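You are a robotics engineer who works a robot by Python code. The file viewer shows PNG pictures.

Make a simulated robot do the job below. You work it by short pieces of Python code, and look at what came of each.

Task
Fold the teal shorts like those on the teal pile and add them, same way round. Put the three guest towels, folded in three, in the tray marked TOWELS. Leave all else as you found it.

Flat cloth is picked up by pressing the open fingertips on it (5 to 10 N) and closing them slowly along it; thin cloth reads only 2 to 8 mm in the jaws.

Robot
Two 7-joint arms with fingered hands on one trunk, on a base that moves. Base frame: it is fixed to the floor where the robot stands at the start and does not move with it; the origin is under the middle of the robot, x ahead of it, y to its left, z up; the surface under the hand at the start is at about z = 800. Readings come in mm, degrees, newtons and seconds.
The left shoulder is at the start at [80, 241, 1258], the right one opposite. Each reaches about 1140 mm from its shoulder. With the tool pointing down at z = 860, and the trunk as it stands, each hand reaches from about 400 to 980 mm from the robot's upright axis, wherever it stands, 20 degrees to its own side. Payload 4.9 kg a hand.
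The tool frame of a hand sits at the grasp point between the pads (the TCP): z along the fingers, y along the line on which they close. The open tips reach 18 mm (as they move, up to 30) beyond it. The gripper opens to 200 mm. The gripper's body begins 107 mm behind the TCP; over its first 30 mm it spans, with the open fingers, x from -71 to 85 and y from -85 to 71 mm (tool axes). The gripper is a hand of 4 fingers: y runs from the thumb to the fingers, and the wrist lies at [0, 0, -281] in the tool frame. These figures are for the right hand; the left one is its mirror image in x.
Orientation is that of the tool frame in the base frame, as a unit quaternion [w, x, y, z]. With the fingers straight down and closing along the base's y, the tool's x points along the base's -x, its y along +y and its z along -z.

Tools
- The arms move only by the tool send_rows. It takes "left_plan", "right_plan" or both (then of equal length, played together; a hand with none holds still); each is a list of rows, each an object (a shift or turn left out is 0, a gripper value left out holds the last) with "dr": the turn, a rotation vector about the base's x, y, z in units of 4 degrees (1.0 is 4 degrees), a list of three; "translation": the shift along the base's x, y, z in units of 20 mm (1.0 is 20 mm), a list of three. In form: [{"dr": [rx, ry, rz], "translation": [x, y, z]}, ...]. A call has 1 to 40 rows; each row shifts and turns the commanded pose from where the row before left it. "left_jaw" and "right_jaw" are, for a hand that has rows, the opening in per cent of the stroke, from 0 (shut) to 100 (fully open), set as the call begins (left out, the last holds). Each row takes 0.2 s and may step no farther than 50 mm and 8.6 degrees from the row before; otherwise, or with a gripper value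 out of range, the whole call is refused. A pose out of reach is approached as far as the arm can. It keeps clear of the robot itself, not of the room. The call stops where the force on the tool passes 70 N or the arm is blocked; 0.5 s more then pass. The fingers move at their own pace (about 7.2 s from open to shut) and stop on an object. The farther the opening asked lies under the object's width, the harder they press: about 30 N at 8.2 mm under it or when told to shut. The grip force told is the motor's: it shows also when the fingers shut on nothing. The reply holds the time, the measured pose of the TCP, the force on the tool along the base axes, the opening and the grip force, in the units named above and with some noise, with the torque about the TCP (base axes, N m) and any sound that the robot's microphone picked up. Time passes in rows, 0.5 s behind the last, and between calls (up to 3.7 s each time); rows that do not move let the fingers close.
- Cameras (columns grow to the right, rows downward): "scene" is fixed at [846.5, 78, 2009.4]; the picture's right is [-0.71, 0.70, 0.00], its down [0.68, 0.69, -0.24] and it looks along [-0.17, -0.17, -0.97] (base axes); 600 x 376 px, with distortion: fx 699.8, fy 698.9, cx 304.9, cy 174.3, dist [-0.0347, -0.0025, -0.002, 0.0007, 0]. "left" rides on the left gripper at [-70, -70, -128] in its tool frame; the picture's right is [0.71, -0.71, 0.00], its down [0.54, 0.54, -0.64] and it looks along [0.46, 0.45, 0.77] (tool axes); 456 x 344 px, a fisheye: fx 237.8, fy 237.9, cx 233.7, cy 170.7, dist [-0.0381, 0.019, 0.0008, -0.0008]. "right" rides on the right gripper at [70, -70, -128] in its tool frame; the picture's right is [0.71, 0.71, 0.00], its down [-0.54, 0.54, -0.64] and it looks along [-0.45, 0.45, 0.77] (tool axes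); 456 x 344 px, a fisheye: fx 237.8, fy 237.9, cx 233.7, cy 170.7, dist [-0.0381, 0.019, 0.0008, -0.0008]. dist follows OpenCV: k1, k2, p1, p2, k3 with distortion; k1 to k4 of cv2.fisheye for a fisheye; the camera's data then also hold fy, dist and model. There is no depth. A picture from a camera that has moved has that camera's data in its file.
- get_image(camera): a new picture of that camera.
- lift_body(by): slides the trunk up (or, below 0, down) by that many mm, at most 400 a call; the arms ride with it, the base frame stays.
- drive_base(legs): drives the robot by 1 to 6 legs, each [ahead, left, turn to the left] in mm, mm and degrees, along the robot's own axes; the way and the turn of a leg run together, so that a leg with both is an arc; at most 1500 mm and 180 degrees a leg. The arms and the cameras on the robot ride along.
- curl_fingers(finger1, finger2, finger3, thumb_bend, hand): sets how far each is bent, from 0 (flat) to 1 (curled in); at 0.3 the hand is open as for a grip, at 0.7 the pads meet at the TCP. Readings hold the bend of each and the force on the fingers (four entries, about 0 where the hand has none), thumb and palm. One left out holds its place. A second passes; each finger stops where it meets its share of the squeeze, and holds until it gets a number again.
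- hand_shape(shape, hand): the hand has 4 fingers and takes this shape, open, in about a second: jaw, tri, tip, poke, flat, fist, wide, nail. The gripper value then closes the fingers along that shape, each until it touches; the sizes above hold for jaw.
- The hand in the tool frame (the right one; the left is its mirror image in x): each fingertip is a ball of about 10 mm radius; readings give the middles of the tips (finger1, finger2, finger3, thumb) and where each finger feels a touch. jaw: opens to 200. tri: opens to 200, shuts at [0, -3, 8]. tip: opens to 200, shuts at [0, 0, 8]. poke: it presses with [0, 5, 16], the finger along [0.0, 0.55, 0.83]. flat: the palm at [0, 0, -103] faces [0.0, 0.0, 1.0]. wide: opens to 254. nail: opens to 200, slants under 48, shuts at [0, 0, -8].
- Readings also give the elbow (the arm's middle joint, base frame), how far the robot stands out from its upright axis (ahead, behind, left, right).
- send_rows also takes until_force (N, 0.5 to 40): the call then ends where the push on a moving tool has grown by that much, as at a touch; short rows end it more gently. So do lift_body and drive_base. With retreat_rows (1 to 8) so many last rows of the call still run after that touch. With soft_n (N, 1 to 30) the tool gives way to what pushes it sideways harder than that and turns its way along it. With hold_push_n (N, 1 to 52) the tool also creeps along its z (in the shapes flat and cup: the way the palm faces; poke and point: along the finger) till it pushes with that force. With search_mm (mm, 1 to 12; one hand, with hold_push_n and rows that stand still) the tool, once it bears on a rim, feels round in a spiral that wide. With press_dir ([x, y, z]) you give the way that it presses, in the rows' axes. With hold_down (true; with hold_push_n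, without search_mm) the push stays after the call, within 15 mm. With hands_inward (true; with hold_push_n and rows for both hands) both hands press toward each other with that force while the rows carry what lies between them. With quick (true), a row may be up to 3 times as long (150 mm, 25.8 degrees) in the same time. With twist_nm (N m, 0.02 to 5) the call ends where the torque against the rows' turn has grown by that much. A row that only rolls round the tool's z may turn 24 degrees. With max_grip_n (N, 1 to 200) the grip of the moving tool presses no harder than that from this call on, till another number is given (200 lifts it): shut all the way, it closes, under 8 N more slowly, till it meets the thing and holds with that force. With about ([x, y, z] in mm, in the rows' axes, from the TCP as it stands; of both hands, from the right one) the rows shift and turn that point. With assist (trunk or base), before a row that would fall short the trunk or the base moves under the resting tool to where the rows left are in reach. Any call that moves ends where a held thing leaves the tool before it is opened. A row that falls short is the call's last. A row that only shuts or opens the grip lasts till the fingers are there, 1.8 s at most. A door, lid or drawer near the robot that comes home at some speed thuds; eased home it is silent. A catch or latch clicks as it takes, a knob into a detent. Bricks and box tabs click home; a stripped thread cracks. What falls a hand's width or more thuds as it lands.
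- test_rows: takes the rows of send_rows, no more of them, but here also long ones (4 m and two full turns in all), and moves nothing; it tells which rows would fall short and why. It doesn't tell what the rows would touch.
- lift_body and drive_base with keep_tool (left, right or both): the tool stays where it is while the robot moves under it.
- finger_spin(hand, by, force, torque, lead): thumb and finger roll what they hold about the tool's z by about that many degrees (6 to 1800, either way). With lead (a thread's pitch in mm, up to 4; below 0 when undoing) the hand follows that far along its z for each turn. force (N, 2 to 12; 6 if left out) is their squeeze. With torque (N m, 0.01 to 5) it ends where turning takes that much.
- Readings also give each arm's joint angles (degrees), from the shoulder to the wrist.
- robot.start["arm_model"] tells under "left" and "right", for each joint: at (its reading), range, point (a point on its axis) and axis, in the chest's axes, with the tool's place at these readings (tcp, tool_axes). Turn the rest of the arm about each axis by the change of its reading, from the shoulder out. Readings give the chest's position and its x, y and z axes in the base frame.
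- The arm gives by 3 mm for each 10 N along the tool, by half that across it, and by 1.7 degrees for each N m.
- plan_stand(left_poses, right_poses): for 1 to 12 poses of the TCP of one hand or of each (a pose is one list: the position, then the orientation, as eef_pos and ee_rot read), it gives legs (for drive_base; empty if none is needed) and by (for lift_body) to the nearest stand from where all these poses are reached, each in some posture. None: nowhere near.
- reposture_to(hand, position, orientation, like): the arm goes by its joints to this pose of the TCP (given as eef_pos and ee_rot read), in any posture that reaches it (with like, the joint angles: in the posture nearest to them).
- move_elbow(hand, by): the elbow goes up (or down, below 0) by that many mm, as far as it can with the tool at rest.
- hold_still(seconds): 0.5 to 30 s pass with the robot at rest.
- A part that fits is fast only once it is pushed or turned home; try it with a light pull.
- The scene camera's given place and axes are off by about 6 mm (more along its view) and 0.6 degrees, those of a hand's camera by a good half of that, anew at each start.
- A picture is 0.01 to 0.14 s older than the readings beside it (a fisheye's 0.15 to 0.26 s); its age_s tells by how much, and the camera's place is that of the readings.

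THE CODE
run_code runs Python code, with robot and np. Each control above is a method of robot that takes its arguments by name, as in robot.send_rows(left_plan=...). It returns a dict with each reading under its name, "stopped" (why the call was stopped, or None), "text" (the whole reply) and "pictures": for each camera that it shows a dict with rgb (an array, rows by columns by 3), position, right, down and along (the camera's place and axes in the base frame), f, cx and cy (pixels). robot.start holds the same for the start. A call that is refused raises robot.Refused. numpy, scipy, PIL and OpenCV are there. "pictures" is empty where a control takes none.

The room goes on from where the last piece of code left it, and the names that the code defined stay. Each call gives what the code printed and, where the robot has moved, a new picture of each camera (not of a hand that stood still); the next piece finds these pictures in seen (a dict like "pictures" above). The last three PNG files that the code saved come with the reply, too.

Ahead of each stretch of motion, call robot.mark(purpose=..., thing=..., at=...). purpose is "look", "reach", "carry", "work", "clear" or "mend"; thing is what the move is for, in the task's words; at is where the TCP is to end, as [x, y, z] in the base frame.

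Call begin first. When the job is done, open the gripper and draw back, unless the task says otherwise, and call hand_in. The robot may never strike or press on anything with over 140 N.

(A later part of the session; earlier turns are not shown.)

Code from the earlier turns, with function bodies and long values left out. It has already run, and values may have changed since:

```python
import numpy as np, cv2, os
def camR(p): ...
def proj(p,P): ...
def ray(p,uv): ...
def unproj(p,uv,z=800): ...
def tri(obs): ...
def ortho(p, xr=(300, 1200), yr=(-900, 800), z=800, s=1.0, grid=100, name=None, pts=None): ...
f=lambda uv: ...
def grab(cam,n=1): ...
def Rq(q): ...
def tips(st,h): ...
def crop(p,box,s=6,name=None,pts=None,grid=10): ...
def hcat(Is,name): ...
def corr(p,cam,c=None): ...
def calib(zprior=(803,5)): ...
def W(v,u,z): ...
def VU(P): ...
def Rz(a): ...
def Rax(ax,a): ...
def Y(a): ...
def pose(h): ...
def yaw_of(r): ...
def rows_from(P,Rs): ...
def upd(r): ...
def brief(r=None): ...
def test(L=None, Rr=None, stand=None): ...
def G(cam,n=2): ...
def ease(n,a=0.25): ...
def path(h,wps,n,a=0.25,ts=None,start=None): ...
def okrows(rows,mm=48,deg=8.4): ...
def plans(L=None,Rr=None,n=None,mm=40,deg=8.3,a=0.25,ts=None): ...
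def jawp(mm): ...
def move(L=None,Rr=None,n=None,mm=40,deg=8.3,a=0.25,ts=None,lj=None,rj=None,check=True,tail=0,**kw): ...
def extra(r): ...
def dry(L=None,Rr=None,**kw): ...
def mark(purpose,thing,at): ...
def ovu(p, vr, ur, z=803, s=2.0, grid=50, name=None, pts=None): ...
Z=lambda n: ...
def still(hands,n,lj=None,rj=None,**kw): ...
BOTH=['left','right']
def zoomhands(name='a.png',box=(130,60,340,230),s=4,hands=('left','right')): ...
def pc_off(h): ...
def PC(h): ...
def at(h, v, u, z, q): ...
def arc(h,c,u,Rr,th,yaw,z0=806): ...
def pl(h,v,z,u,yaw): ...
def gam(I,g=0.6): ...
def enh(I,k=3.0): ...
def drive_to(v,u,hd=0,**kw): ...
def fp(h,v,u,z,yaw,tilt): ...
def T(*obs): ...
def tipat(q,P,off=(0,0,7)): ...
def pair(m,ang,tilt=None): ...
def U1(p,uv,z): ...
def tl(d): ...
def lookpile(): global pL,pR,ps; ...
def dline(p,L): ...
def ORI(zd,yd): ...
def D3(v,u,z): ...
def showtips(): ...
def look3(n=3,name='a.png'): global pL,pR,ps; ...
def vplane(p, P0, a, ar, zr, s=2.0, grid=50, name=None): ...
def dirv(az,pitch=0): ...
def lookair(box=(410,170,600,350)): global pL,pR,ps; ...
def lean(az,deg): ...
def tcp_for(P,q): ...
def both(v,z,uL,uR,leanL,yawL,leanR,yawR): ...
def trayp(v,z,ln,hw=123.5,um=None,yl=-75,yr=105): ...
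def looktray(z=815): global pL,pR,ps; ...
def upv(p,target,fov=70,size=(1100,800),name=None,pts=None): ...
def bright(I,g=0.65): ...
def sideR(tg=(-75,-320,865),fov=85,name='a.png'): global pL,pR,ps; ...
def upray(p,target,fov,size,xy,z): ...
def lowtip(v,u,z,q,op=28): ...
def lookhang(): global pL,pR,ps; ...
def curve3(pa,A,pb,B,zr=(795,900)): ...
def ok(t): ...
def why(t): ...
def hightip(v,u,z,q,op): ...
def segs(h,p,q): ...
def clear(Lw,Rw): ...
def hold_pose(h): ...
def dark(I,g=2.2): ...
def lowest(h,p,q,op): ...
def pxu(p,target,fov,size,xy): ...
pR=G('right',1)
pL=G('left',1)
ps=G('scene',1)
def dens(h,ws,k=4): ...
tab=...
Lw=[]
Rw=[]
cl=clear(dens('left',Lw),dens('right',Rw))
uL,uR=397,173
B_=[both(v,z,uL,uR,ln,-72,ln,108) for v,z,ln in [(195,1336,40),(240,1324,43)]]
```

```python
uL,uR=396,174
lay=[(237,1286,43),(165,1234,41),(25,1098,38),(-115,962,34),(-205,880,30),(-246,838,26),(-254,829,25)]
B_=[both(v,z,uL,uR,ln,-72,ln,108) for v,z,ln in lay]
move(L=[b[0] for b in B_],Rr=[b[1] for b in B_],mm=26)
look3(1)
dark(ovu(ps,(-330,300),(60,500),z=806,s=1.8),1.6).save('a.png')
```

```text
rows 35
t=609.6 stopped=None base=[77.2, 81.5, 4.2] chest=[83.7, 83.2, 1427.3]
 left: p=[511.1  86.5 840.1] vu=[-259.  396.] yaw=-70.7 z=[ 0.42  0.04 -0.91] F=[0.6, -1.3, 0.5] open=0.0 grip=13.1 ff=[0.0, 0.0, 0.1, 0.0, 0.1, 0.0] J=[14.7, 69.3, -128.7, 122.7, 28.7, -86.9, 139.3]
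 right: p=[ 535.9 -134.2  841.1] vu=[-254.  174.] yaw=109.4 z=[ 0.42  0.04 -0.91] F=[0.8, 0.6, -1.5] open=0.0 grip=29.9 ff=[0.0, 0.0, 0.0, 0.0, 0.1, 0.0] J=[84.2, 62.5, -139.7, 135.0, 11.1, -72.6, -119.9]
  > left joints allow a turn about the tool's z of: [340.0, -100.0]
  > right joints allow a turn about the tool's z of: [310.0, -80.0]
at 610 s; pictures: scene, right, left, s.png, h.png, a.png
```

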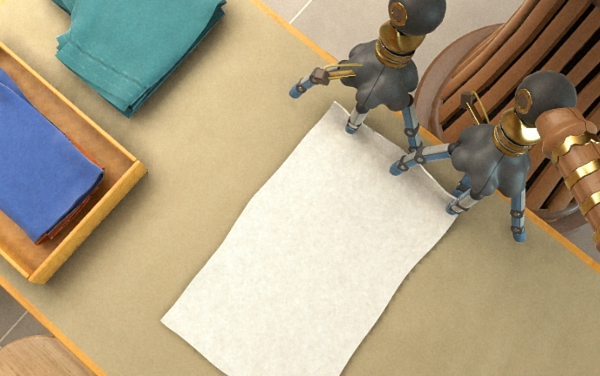

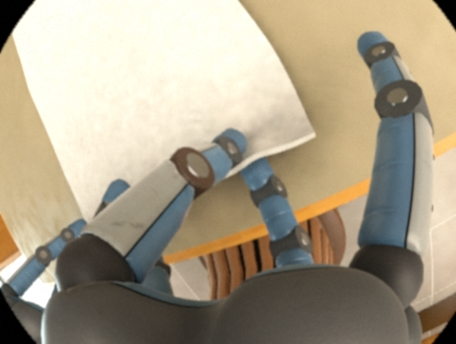

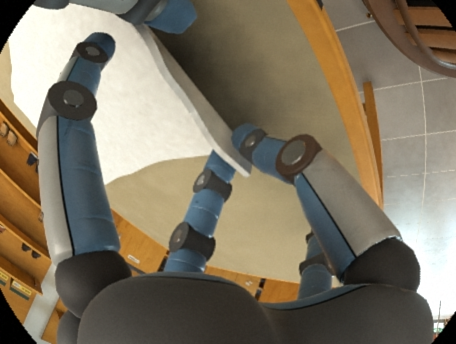

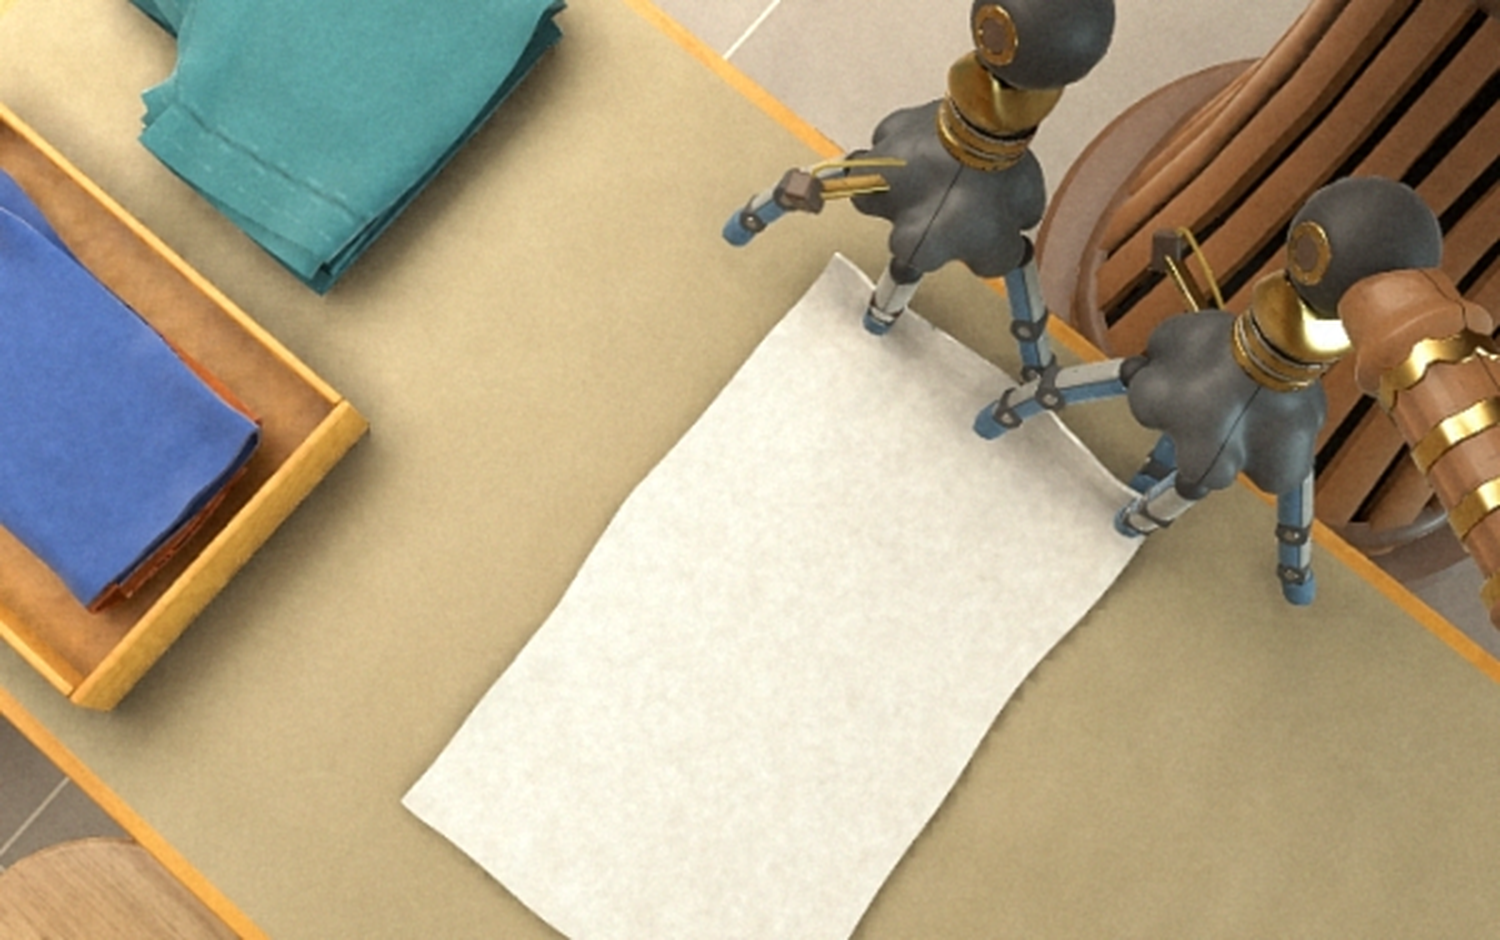

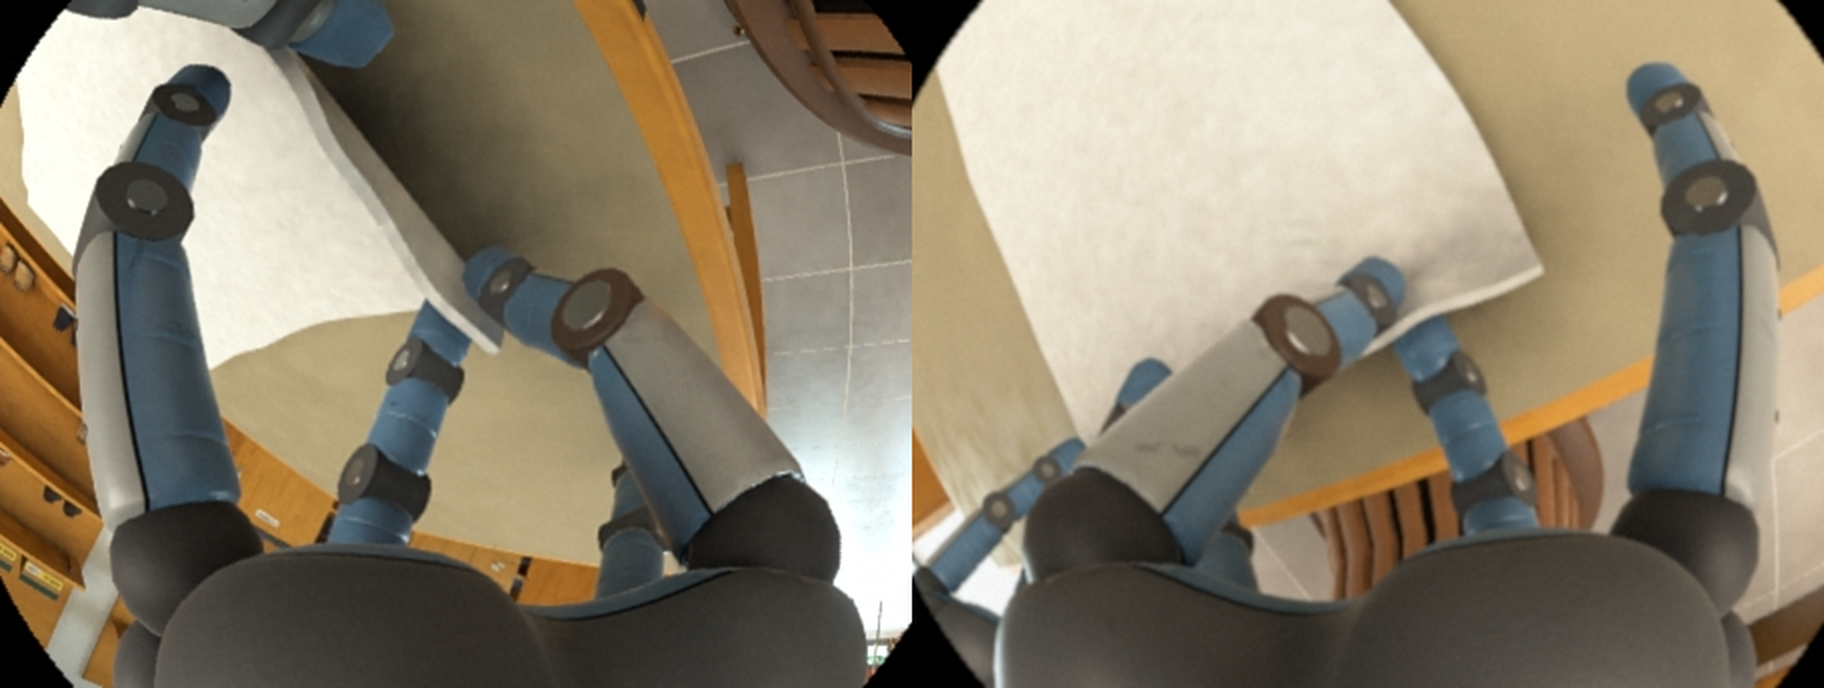

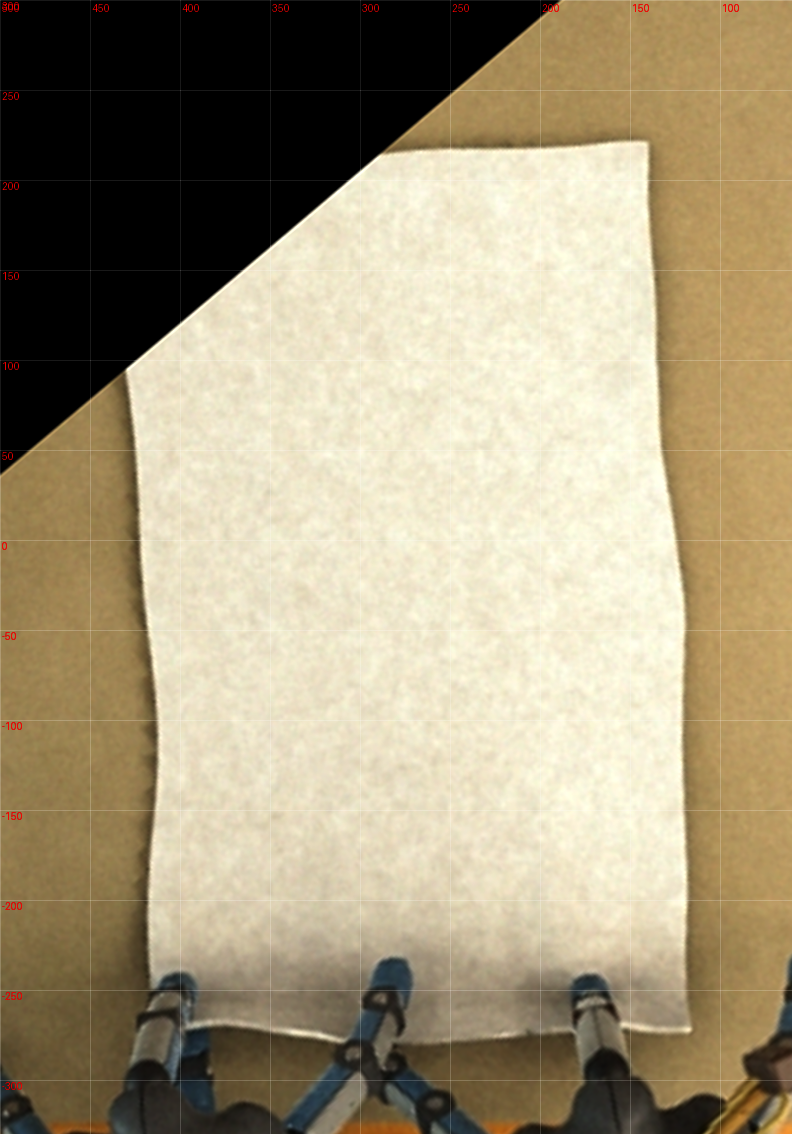

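```python
B_=[both(-262,830,uL,uR,24,-72,24,108),both(-268,834,uL,uR,22,-72,22,108)]
mark('clear','white guest towel',B_[-1][0][0])
move(L=[b[0] for b in B_],Rr=[b[1] for b in B_],n=9,lj=48,rj=48,a=0.05)
B_=[both(-268,870,uL,uR-3,20,-72,20,108),both(-215,905,uL-1,uR-18,12,-74,12,106),both(-150,905,392,143,4,-75,4,105)]
mark('reach','white guest towel',B_[-1][0][0])
move(L=[b[0] for b in B_],Rr=[b[1] for b in B_],mm=26)
look3(2)
hcat([dark(ovu(ps,(-330,260),(80,480),z=806,s=1.6),1.3),dark(ovu(pL,(-330,260),(80,480),z=806,s=1.6),1.3),dark(ovu(pR,(-330,260),(80,480),z=806,s=1.6),1.3)],'a.png')
```

```text
rows 9
t=611.7 stopped=None base=[77.2, 81.5, 4.2] chest=[83.7, 83.4, 1427.7]
 left: p=[499.   85.3 845.4] vu=[-272.  396.] yaw=-70.9 z=[ 0.38  0.03 -0.93] F=[2.1, -1.3, -1.8] open=49.6 grip=0.1 ff=[0.1, 0.1, 0.0, 0.0, 0.0, 0.0] J=[15.3, 69.7, -127.7, 123.8, 31.8, -85.9, 138.5]
 right: p=[ 523.5 -135.2  846.5] vu=[-267.  174.] yaw=108.7 z=[ 0.38  0.03 -0.92] F=[-0.5, -0.6, -0.7] open=50.3 grip=0.0 ff=[0.2, 0.0, 0.1, 0.1, 0.1, 0.0] J=[83.7, 63.3, -139.1, 136.3, 14.5, -74.4, -119.7]
  > left joints allow a turn about the tool's z of: [340.0, -100.0]
  > right joints allow a turn about the tool's z of: [320.0, -80.0]
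rows 9
t=613.9 stopped=None base=[77.2, 81.6, 4.2] chest=[85.8, 83.5, 1427.7]
 left: p=[621.   91.9 913.1] vu=[-149.  392.] yaw=-74.9 z=[ 0.06  0.01 -1.  ] F=[-1.3, -1.3, 2.5] open=49.6 grip=0.1 ff=[0.0, 0.0, 0.1, 0.0, 0.0, 0.1] J=[20.7, 79.1, -112.3, 109.2, 67.6, -73.6, 105.3]
 right: p=[ 642.6 -156.6  912.1] vu=[-150.  142.] yaw=105.1 z=[ 0.06  0.01 -1.  ] F=[-0.6, 0.1, 0.6] open=50.0 grip=0.0 ff=[0.0, 0.1, 0.0, 0.0, 0.0, 0.0] J=[68.0, 68.8, -110.0, 120.3, 58.6, -82.5, -133.0]
  > left joints allow a turn about the tool's z of: [280.0, -100.0]
  > right joints allow a turn about the tool's z of: [340.0, -60.0]
at 614 s; pictures: scene, right, left, s.png, h.png, a.png
```

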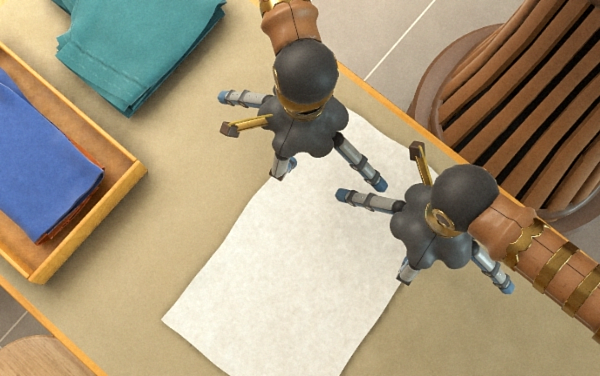

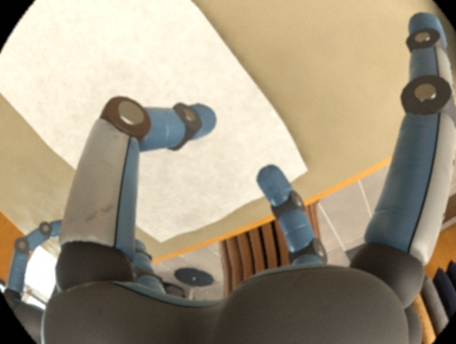

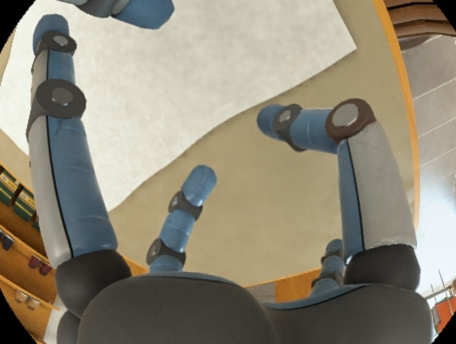

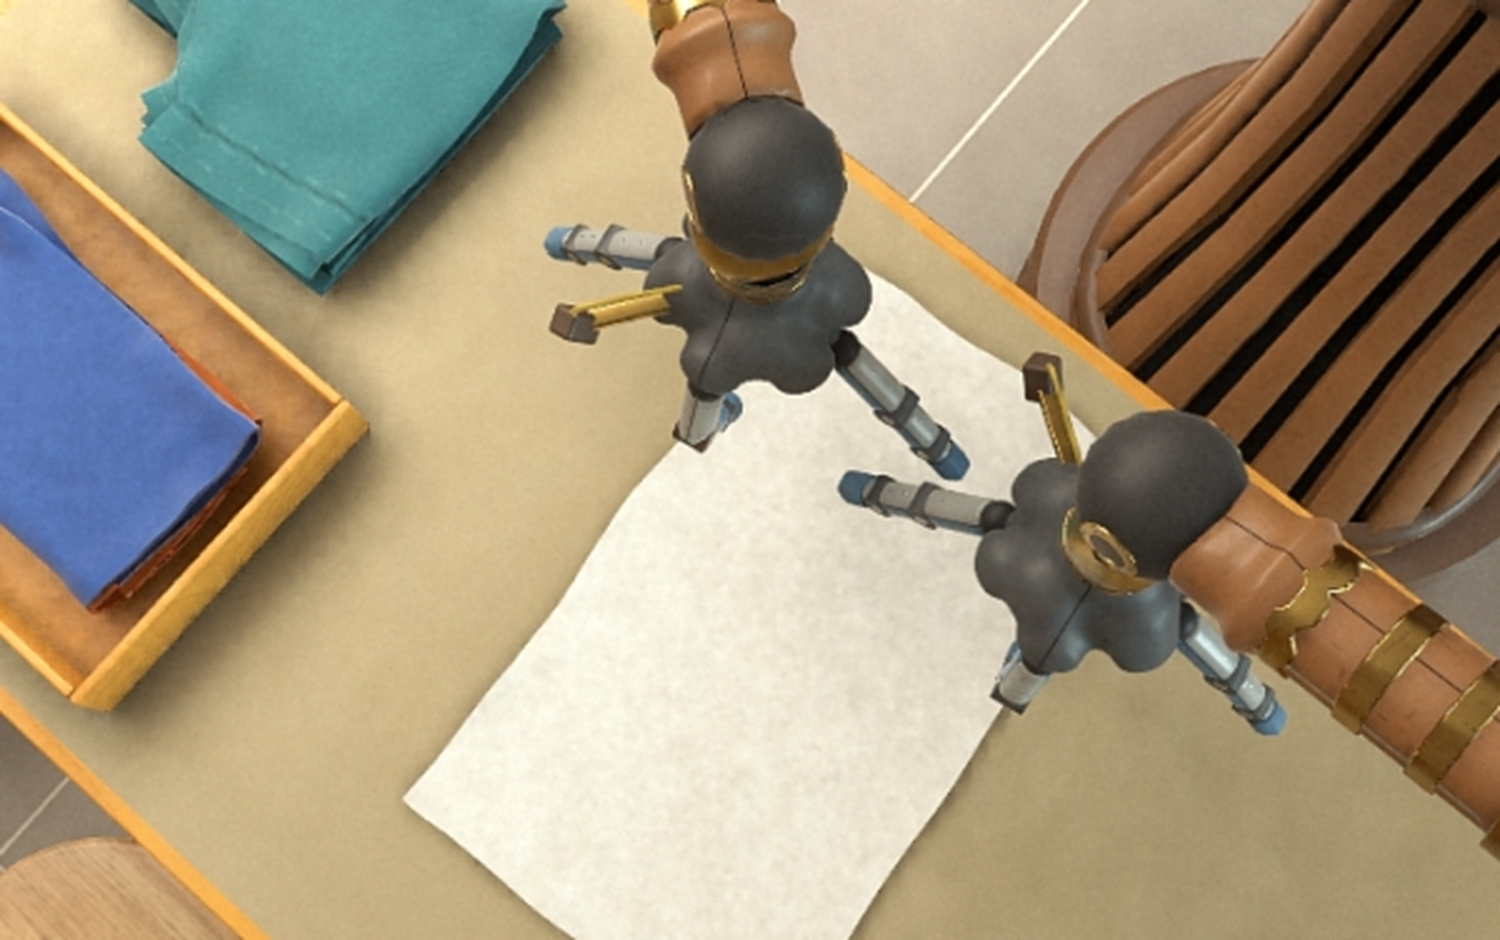

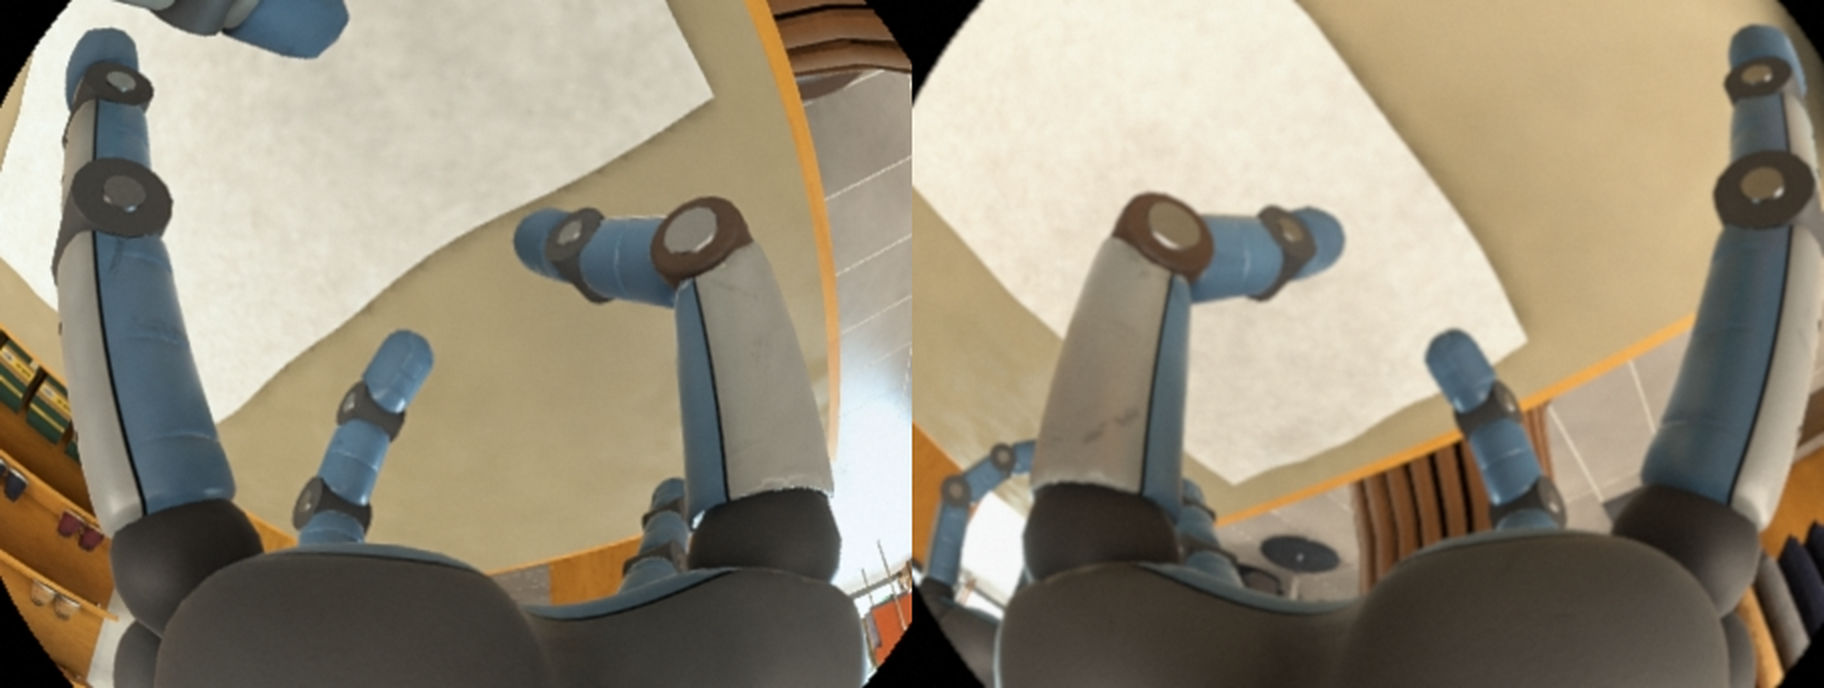

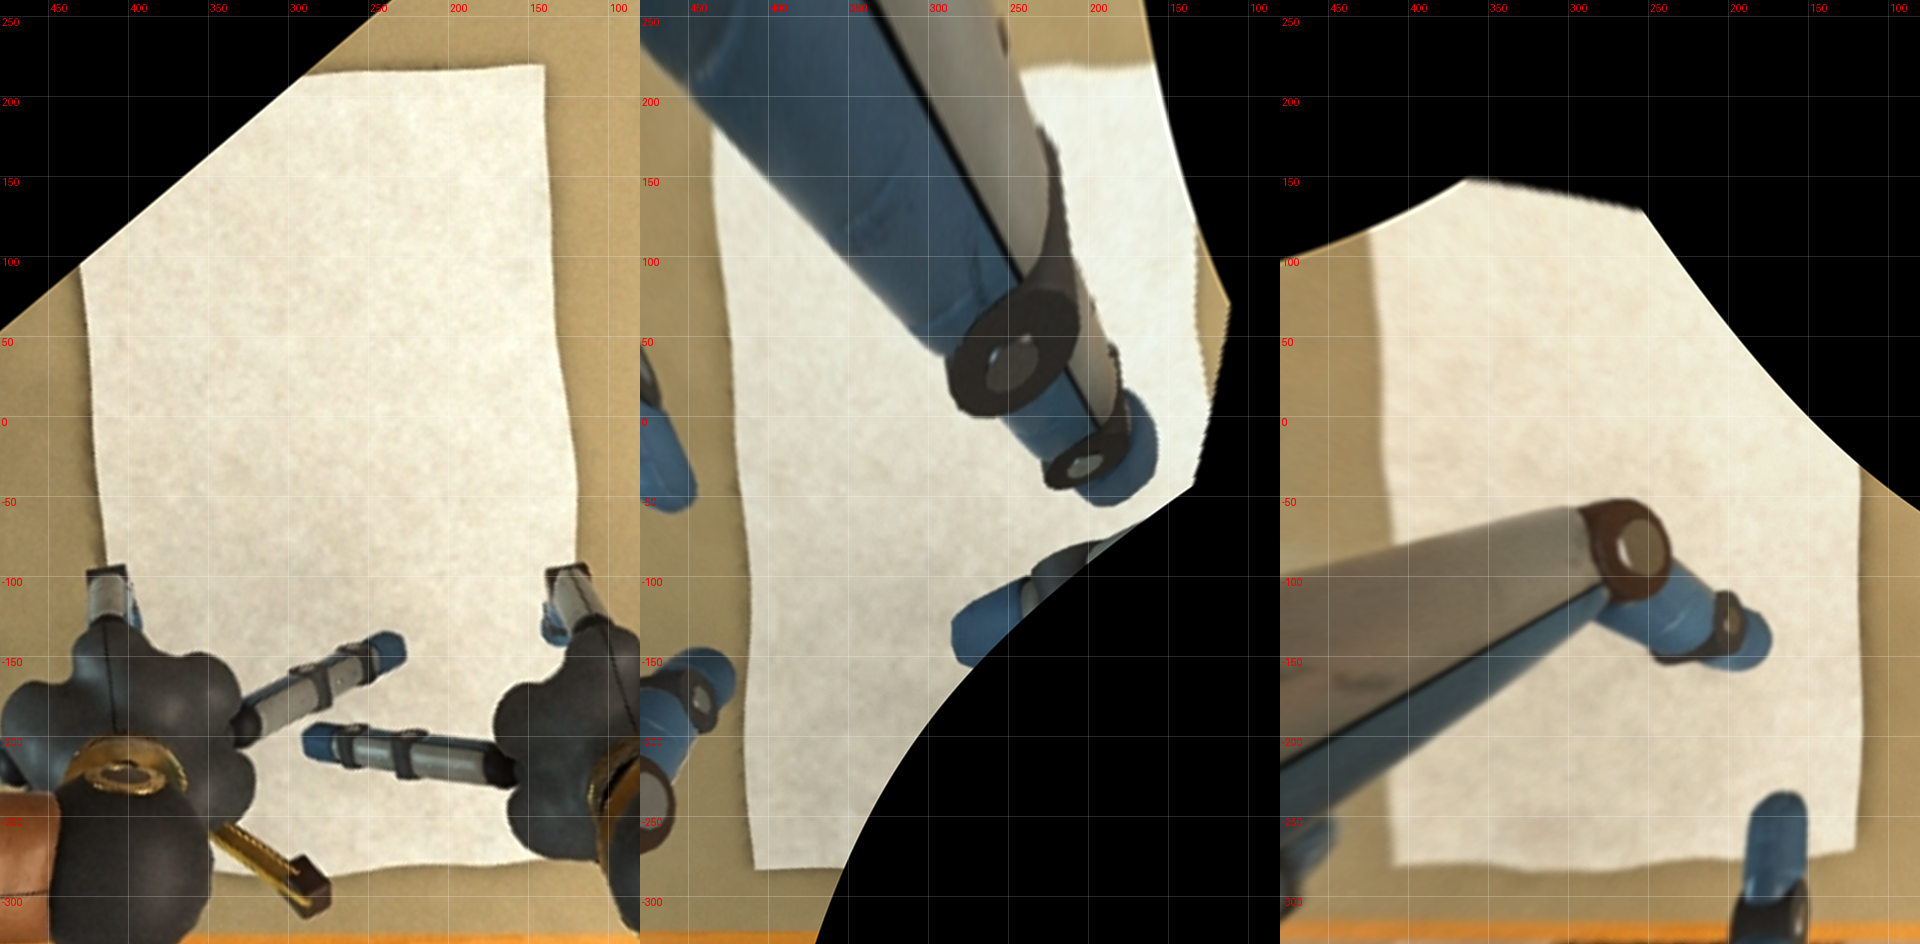

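```python
Lw=[(W(-127,390,865),Y(-73.5)),(W(-123,389.5,830),Y(-73.5))]; Rw=[(W(-119,142,865),Y(106.5)),(W(-114.5,141.5,830),Y(106.5))]
mark('reach','white guest towel',Lw[-1][0])
move(L=Lw,Rr=Rw,mm=20,lj=44,rj=44)
still(BOTH,6,hold_push_n=8)
still(BOTH,9,lj=0,rj=0,hold_push_n=8)
showtips()
hcat([dark(crop(G(h,2),(130,60,340,230),4,grid=0),1.8) for h in BOTH],'a.png')
```

```text
rows 6
t=615.6 stopped=None base=[77.2, 81.5, 4.2] chest=[85.6, 83.6, 1427.2]
 left: p=[646.8  91.5 829.7] vu=[-124.  389.] yaw=-73.7 z=[ 0.  0. -1.] F=[2.2, -0.7, -1.0] open=42.9 grip=0.0 ff=[0.0, 0.0, 0.0, 0.1, 0.1, 0.0] J=[18.6, 72.4, -114.4, 96.0, 68.1, -69.0, 97.3]
 right: p=[ 676.9 -154.8  829.9] vu=[-116.  141.] yaw=106.5 z=[-0.   -0.01 -1.  ] F=[-0.3, -1.1, 0.3] open=44.8 grip=0.2 ff=[0.0, 0.1, 0.0, 0.0, 0.1, 0.0] J=[61.9, 64.8, -112.2, 105.7, 58.6, -77.9, -139.9]
  > left joints allow a turn about the tool's z of: [270.0, -110.0]
  > right joints allow a turn about the tool's z of: [360.0, -40.0]
t=617.3 stopped=None base=[77.2, 81.5, 4.2] chest=[84.1, 83.8, 1427.3]
 left: p=[646.4  91.7 820.8] vu=[-124.  389.] yaw=-73.7 z=[ 0.  0. -1.] F=[0.8, -1.9, 8.3] open=44.4 grip=0.0 ff=[0.0, 0.1, 0.0, 0.0, 0.1, 0.1] J=[18.5, 71.6, -114.7, 95.0, 67.5, -68.5, 96.9]
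 right: p=[ 677.7 -154.7  821.2] vu=[-115.  141.] yaw=106.5 z=[ 0.   -0.01 -1.  ] F=[-0.5, -1.2, 7.9] open=44.4 grip=0.1 ff=[0.0, 0.1, 0.0, 0.1, 0.0, 0.0] J=[61.7, 64.2, -112.6, 104.5, 58.1, -77.1, -140.3]
  > left joints allow a turn about the tool's z of: [270.0, -110.0]
  > right joints allow a turn about the tool's z of: [360.0, -40.0]
t=621.0 stopped=None base=[77.2, 81.5, 4.2] chest=[84.4, 83.8, 1427.3]
 left: p=[646.9  91.4 820.4] vu=[-124.  389.] yaw=-73.9 z=[ 0.01  0.   -1.  ] F=[1.9, -2.0, 6.4] open=4.4 grip=29.4 ff=[0.0, 0.1, 0.0, 0.0, 0.0, 0.1] J=[18.5, 71.5, -114.7, 95.0, 67.2, -68.5, 96.9]
 right: p=[ 678.3 -154.9  819.8] vu=[-115.  141.] yaw=106.5 z=[ 0.01 -0.   -1.  ] F=[1.1, -1.1, 8.3] open=5.9 grip=29.6 ff=[0.1, 0.0, 0.0, 0.0, 0.0, 0.0] J=[61.9, 64.1, -112.8, 104.6, 57.7, -76.8, -140.3]
  > left joints allow a turn about the tool's z of: [270.0, -110.0]
  > right joints allow a turn about the tool's z of: [360.0, -40.0]
left [([-101.0, 275.0], 814), ([-111.0, 392.0], 813), ([-147.0, 508.0], 816), ([-132.0, 388.0], 813)]
right [([-91.0, 27.0], 813), ([-125.0, 139.0], 814), ([-141.0, 268.0], 819), ([-107.0, 143.0], 813)]
at 621 s; pictures: scene, right, left, a.png
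```

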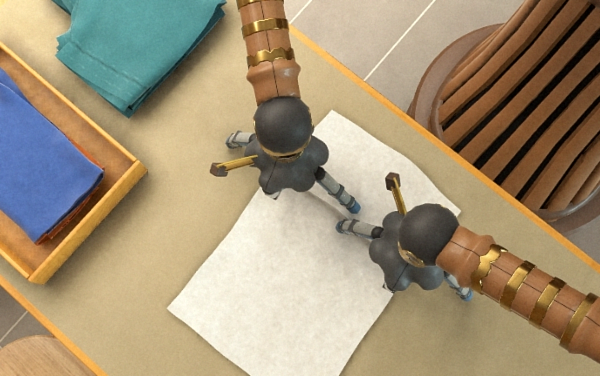

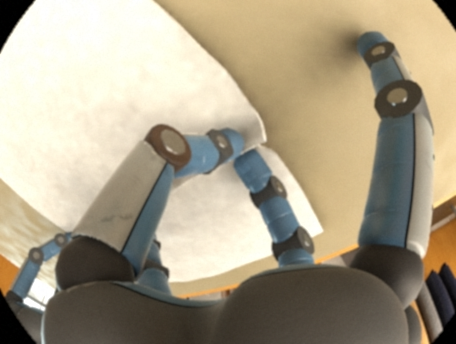

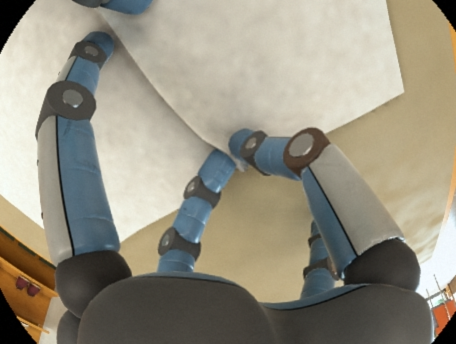

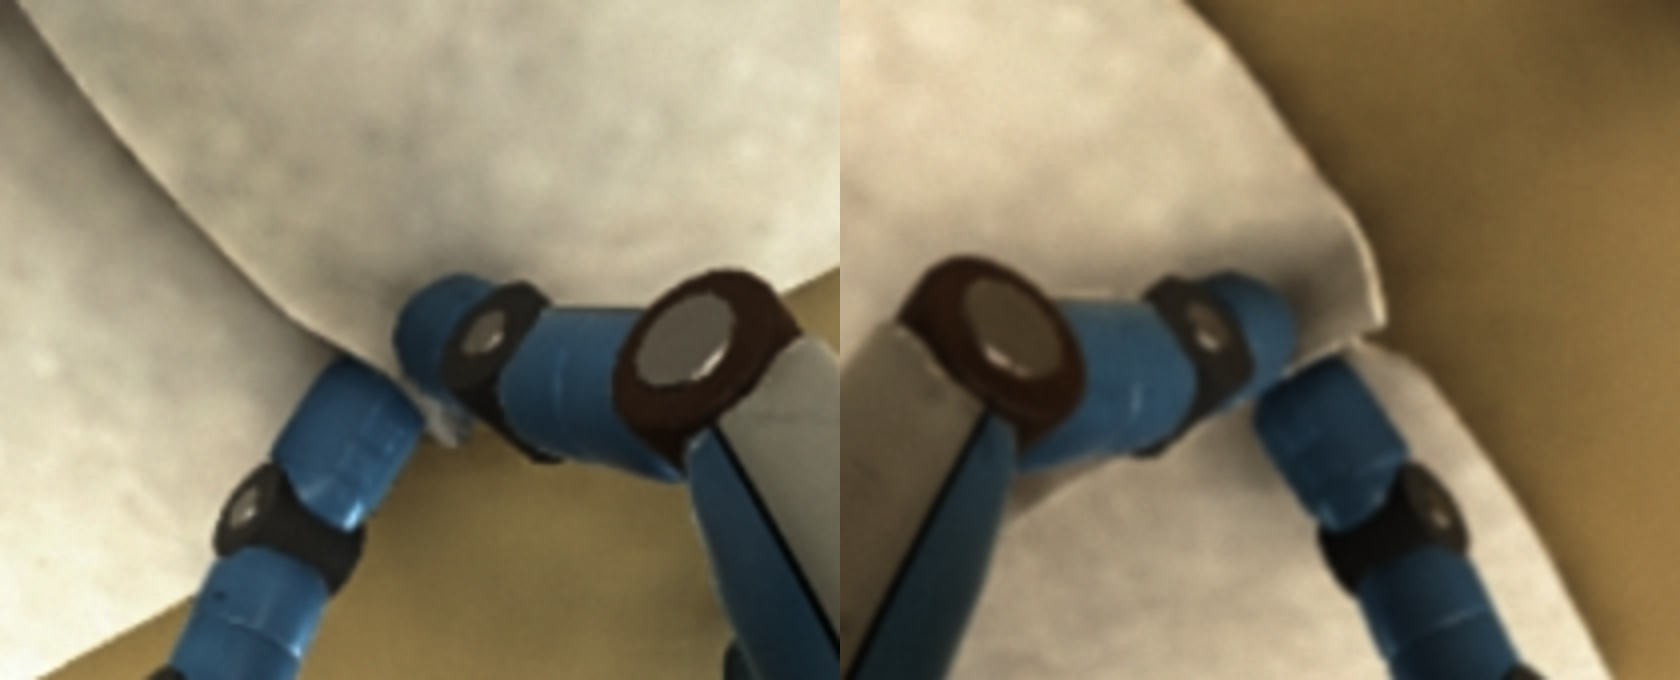

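```python
um=265.5; hw=124
TP=[trayp(-119,870,2,hw,um),trayp(-100,980,8,hw,um),trayp(-50,1120,16,hw,um+5),trayp(0,1252,24,hw,um+35)]
mark('work','white guest towel',TP[-1][0][0])
move(L=[t[0] for t in TP],Rr=[t[1] for t in TP],mm=24,tail=2)
look3(1)
```

```text
rows 26
t=626.8 stopped=None base=[77.2, 81.6, 4.2] chest=[86.1, 84.1, 1428.1]
 left: p=[ 761.9  137.1 1254.2] vu=[ -5. 424.] yaw=-74.1 z=[ 0.4   0.03 -0.92] F=[-0.3, -2.0, -1.8] open=4.1 grip=30.0 ff=[0.1, 0.0, 0.0, 0.1, 0.1, 0.1] J=[27.9, 103.0, -88.3, 112.4, 78.7, -84.8, 96.9]
 right: p=[ 787.6 -109.6 1255.5] vu=[ -2. 176.] yaw=105.9 z=[ 0.4   0.04 -0.92] F=[-0.5, 0.4, -1.2] open=5.5 grip=30.0 ff=[0.0, 0.0, 0.1, 0.0, 0.0, 0.0] J=[56.5, 88.0, -76.6, 120.6, 73.7, -91.3, -129.0]
  > left joints allow a turn about the tool's z of: [270.0, -80.0]
  > right joints allow a turn about the tool's z of: [310.0, -40.0]
at 628 s; pictures: scene, right, left, s.png, h.png
```

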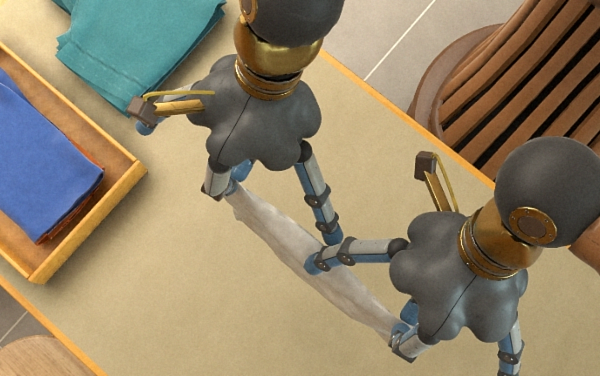

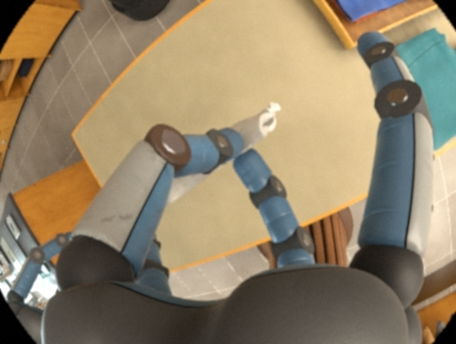

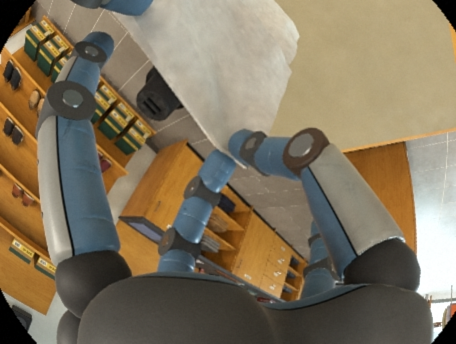

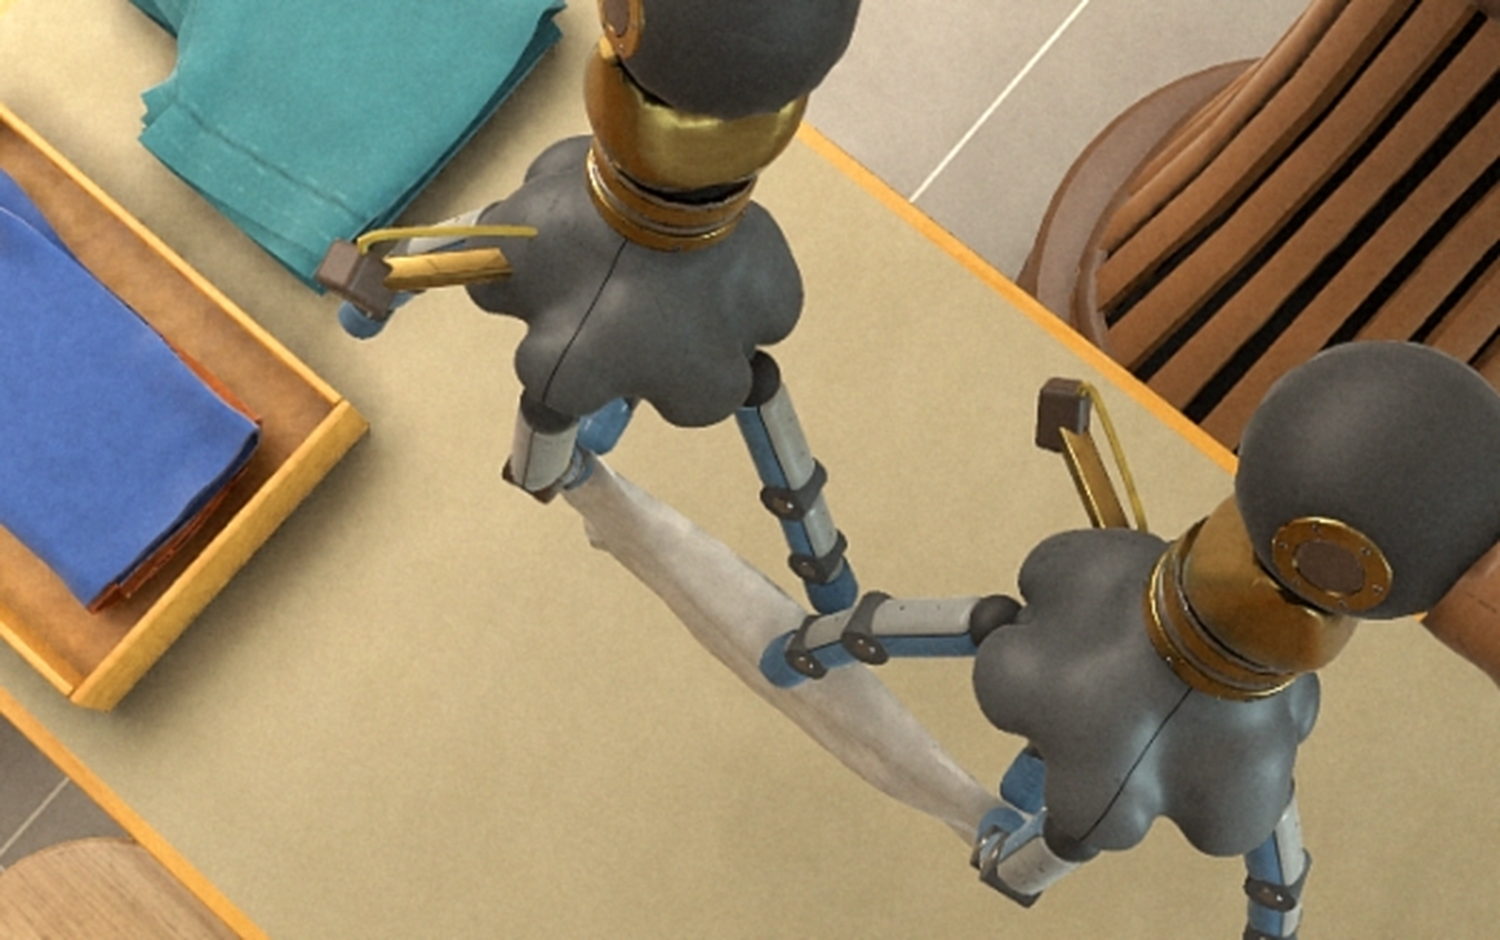

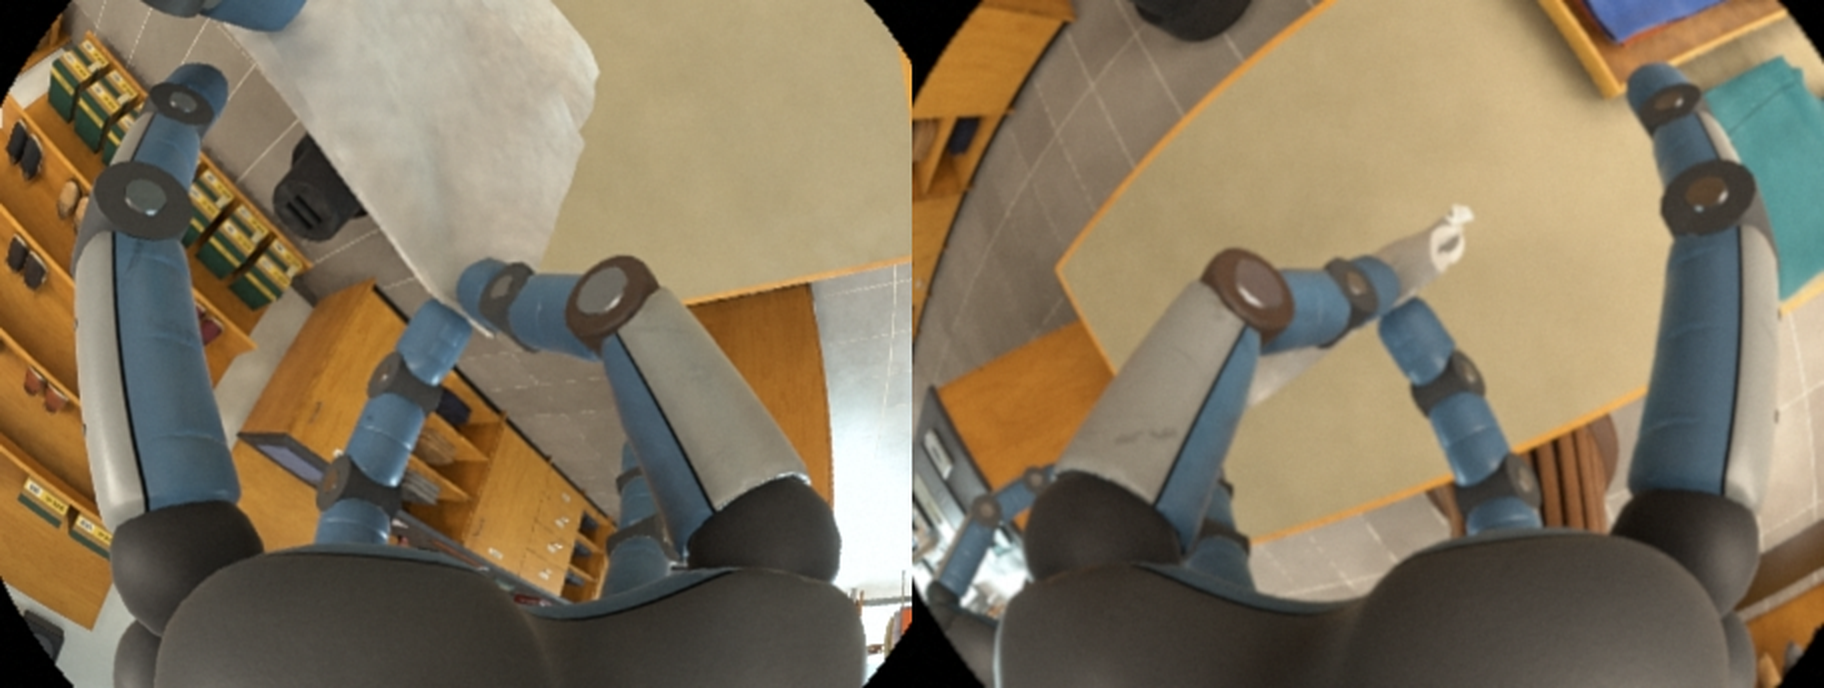

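```python
mark('carry','white guest towel',trayp(32,1252,24,hw,-252)[0][0])
drive_to(-660,-131,0)
ps=G('scene',1); pL=G('left',1); pR=G('right',1)
hcat([dark(crop(pL,(190,0,330,140),6,grid=10),1.6),dark(crop(pR,(220,70,320,170),8,grid=10),1.6)],'a.png')
dark(crop(ps,(0,0,160,170),6,grid=10),1.3).save('b.png')
print(VU(PC('left')),VU(PC('right')),PC('left')[2])
```

```text
t=631.6 stopped=None base=[158.5, -466.5, 5.3] chest=[167.0, -464.0, 1428.1]
 left: p=[ 842.4 -401.6 1254.2] vu=[  27. -119.] yaw=-73.4 z=[ 0.4   0.04 -0.92] F=[0.1, -1.0, -1.5] open=4.1 grip=29.5 ff=[0.0, 0.0, 0.0, 0.0, 0.1, 0.1] J=[27.9, 102.9, -88.3, 112.4, 78.7, -84.7, 96.9]
 right: p=[ 870.2 -647.7 1256.3] vu=[  32. -367.] yaw=106.8 z=[ 0.4   0.04 -0.91] F=[0.0, -0.8, 0.2] open=5.5 grip=30.4 ff=[0.0, 0.0, 0.0, 0.0, 0.0, 0.0] J=[56.5, 88.1, -76.6, 120.7, 73.7, -91.4, -128.8]
base vu [-660. -123.] 0.1
[  32.18644771 -119.13286476] [  34.32364467 -367.00206884] 1248.4362425897903
at 633 s; pictures: scene, right, left, a.png, b.png
```

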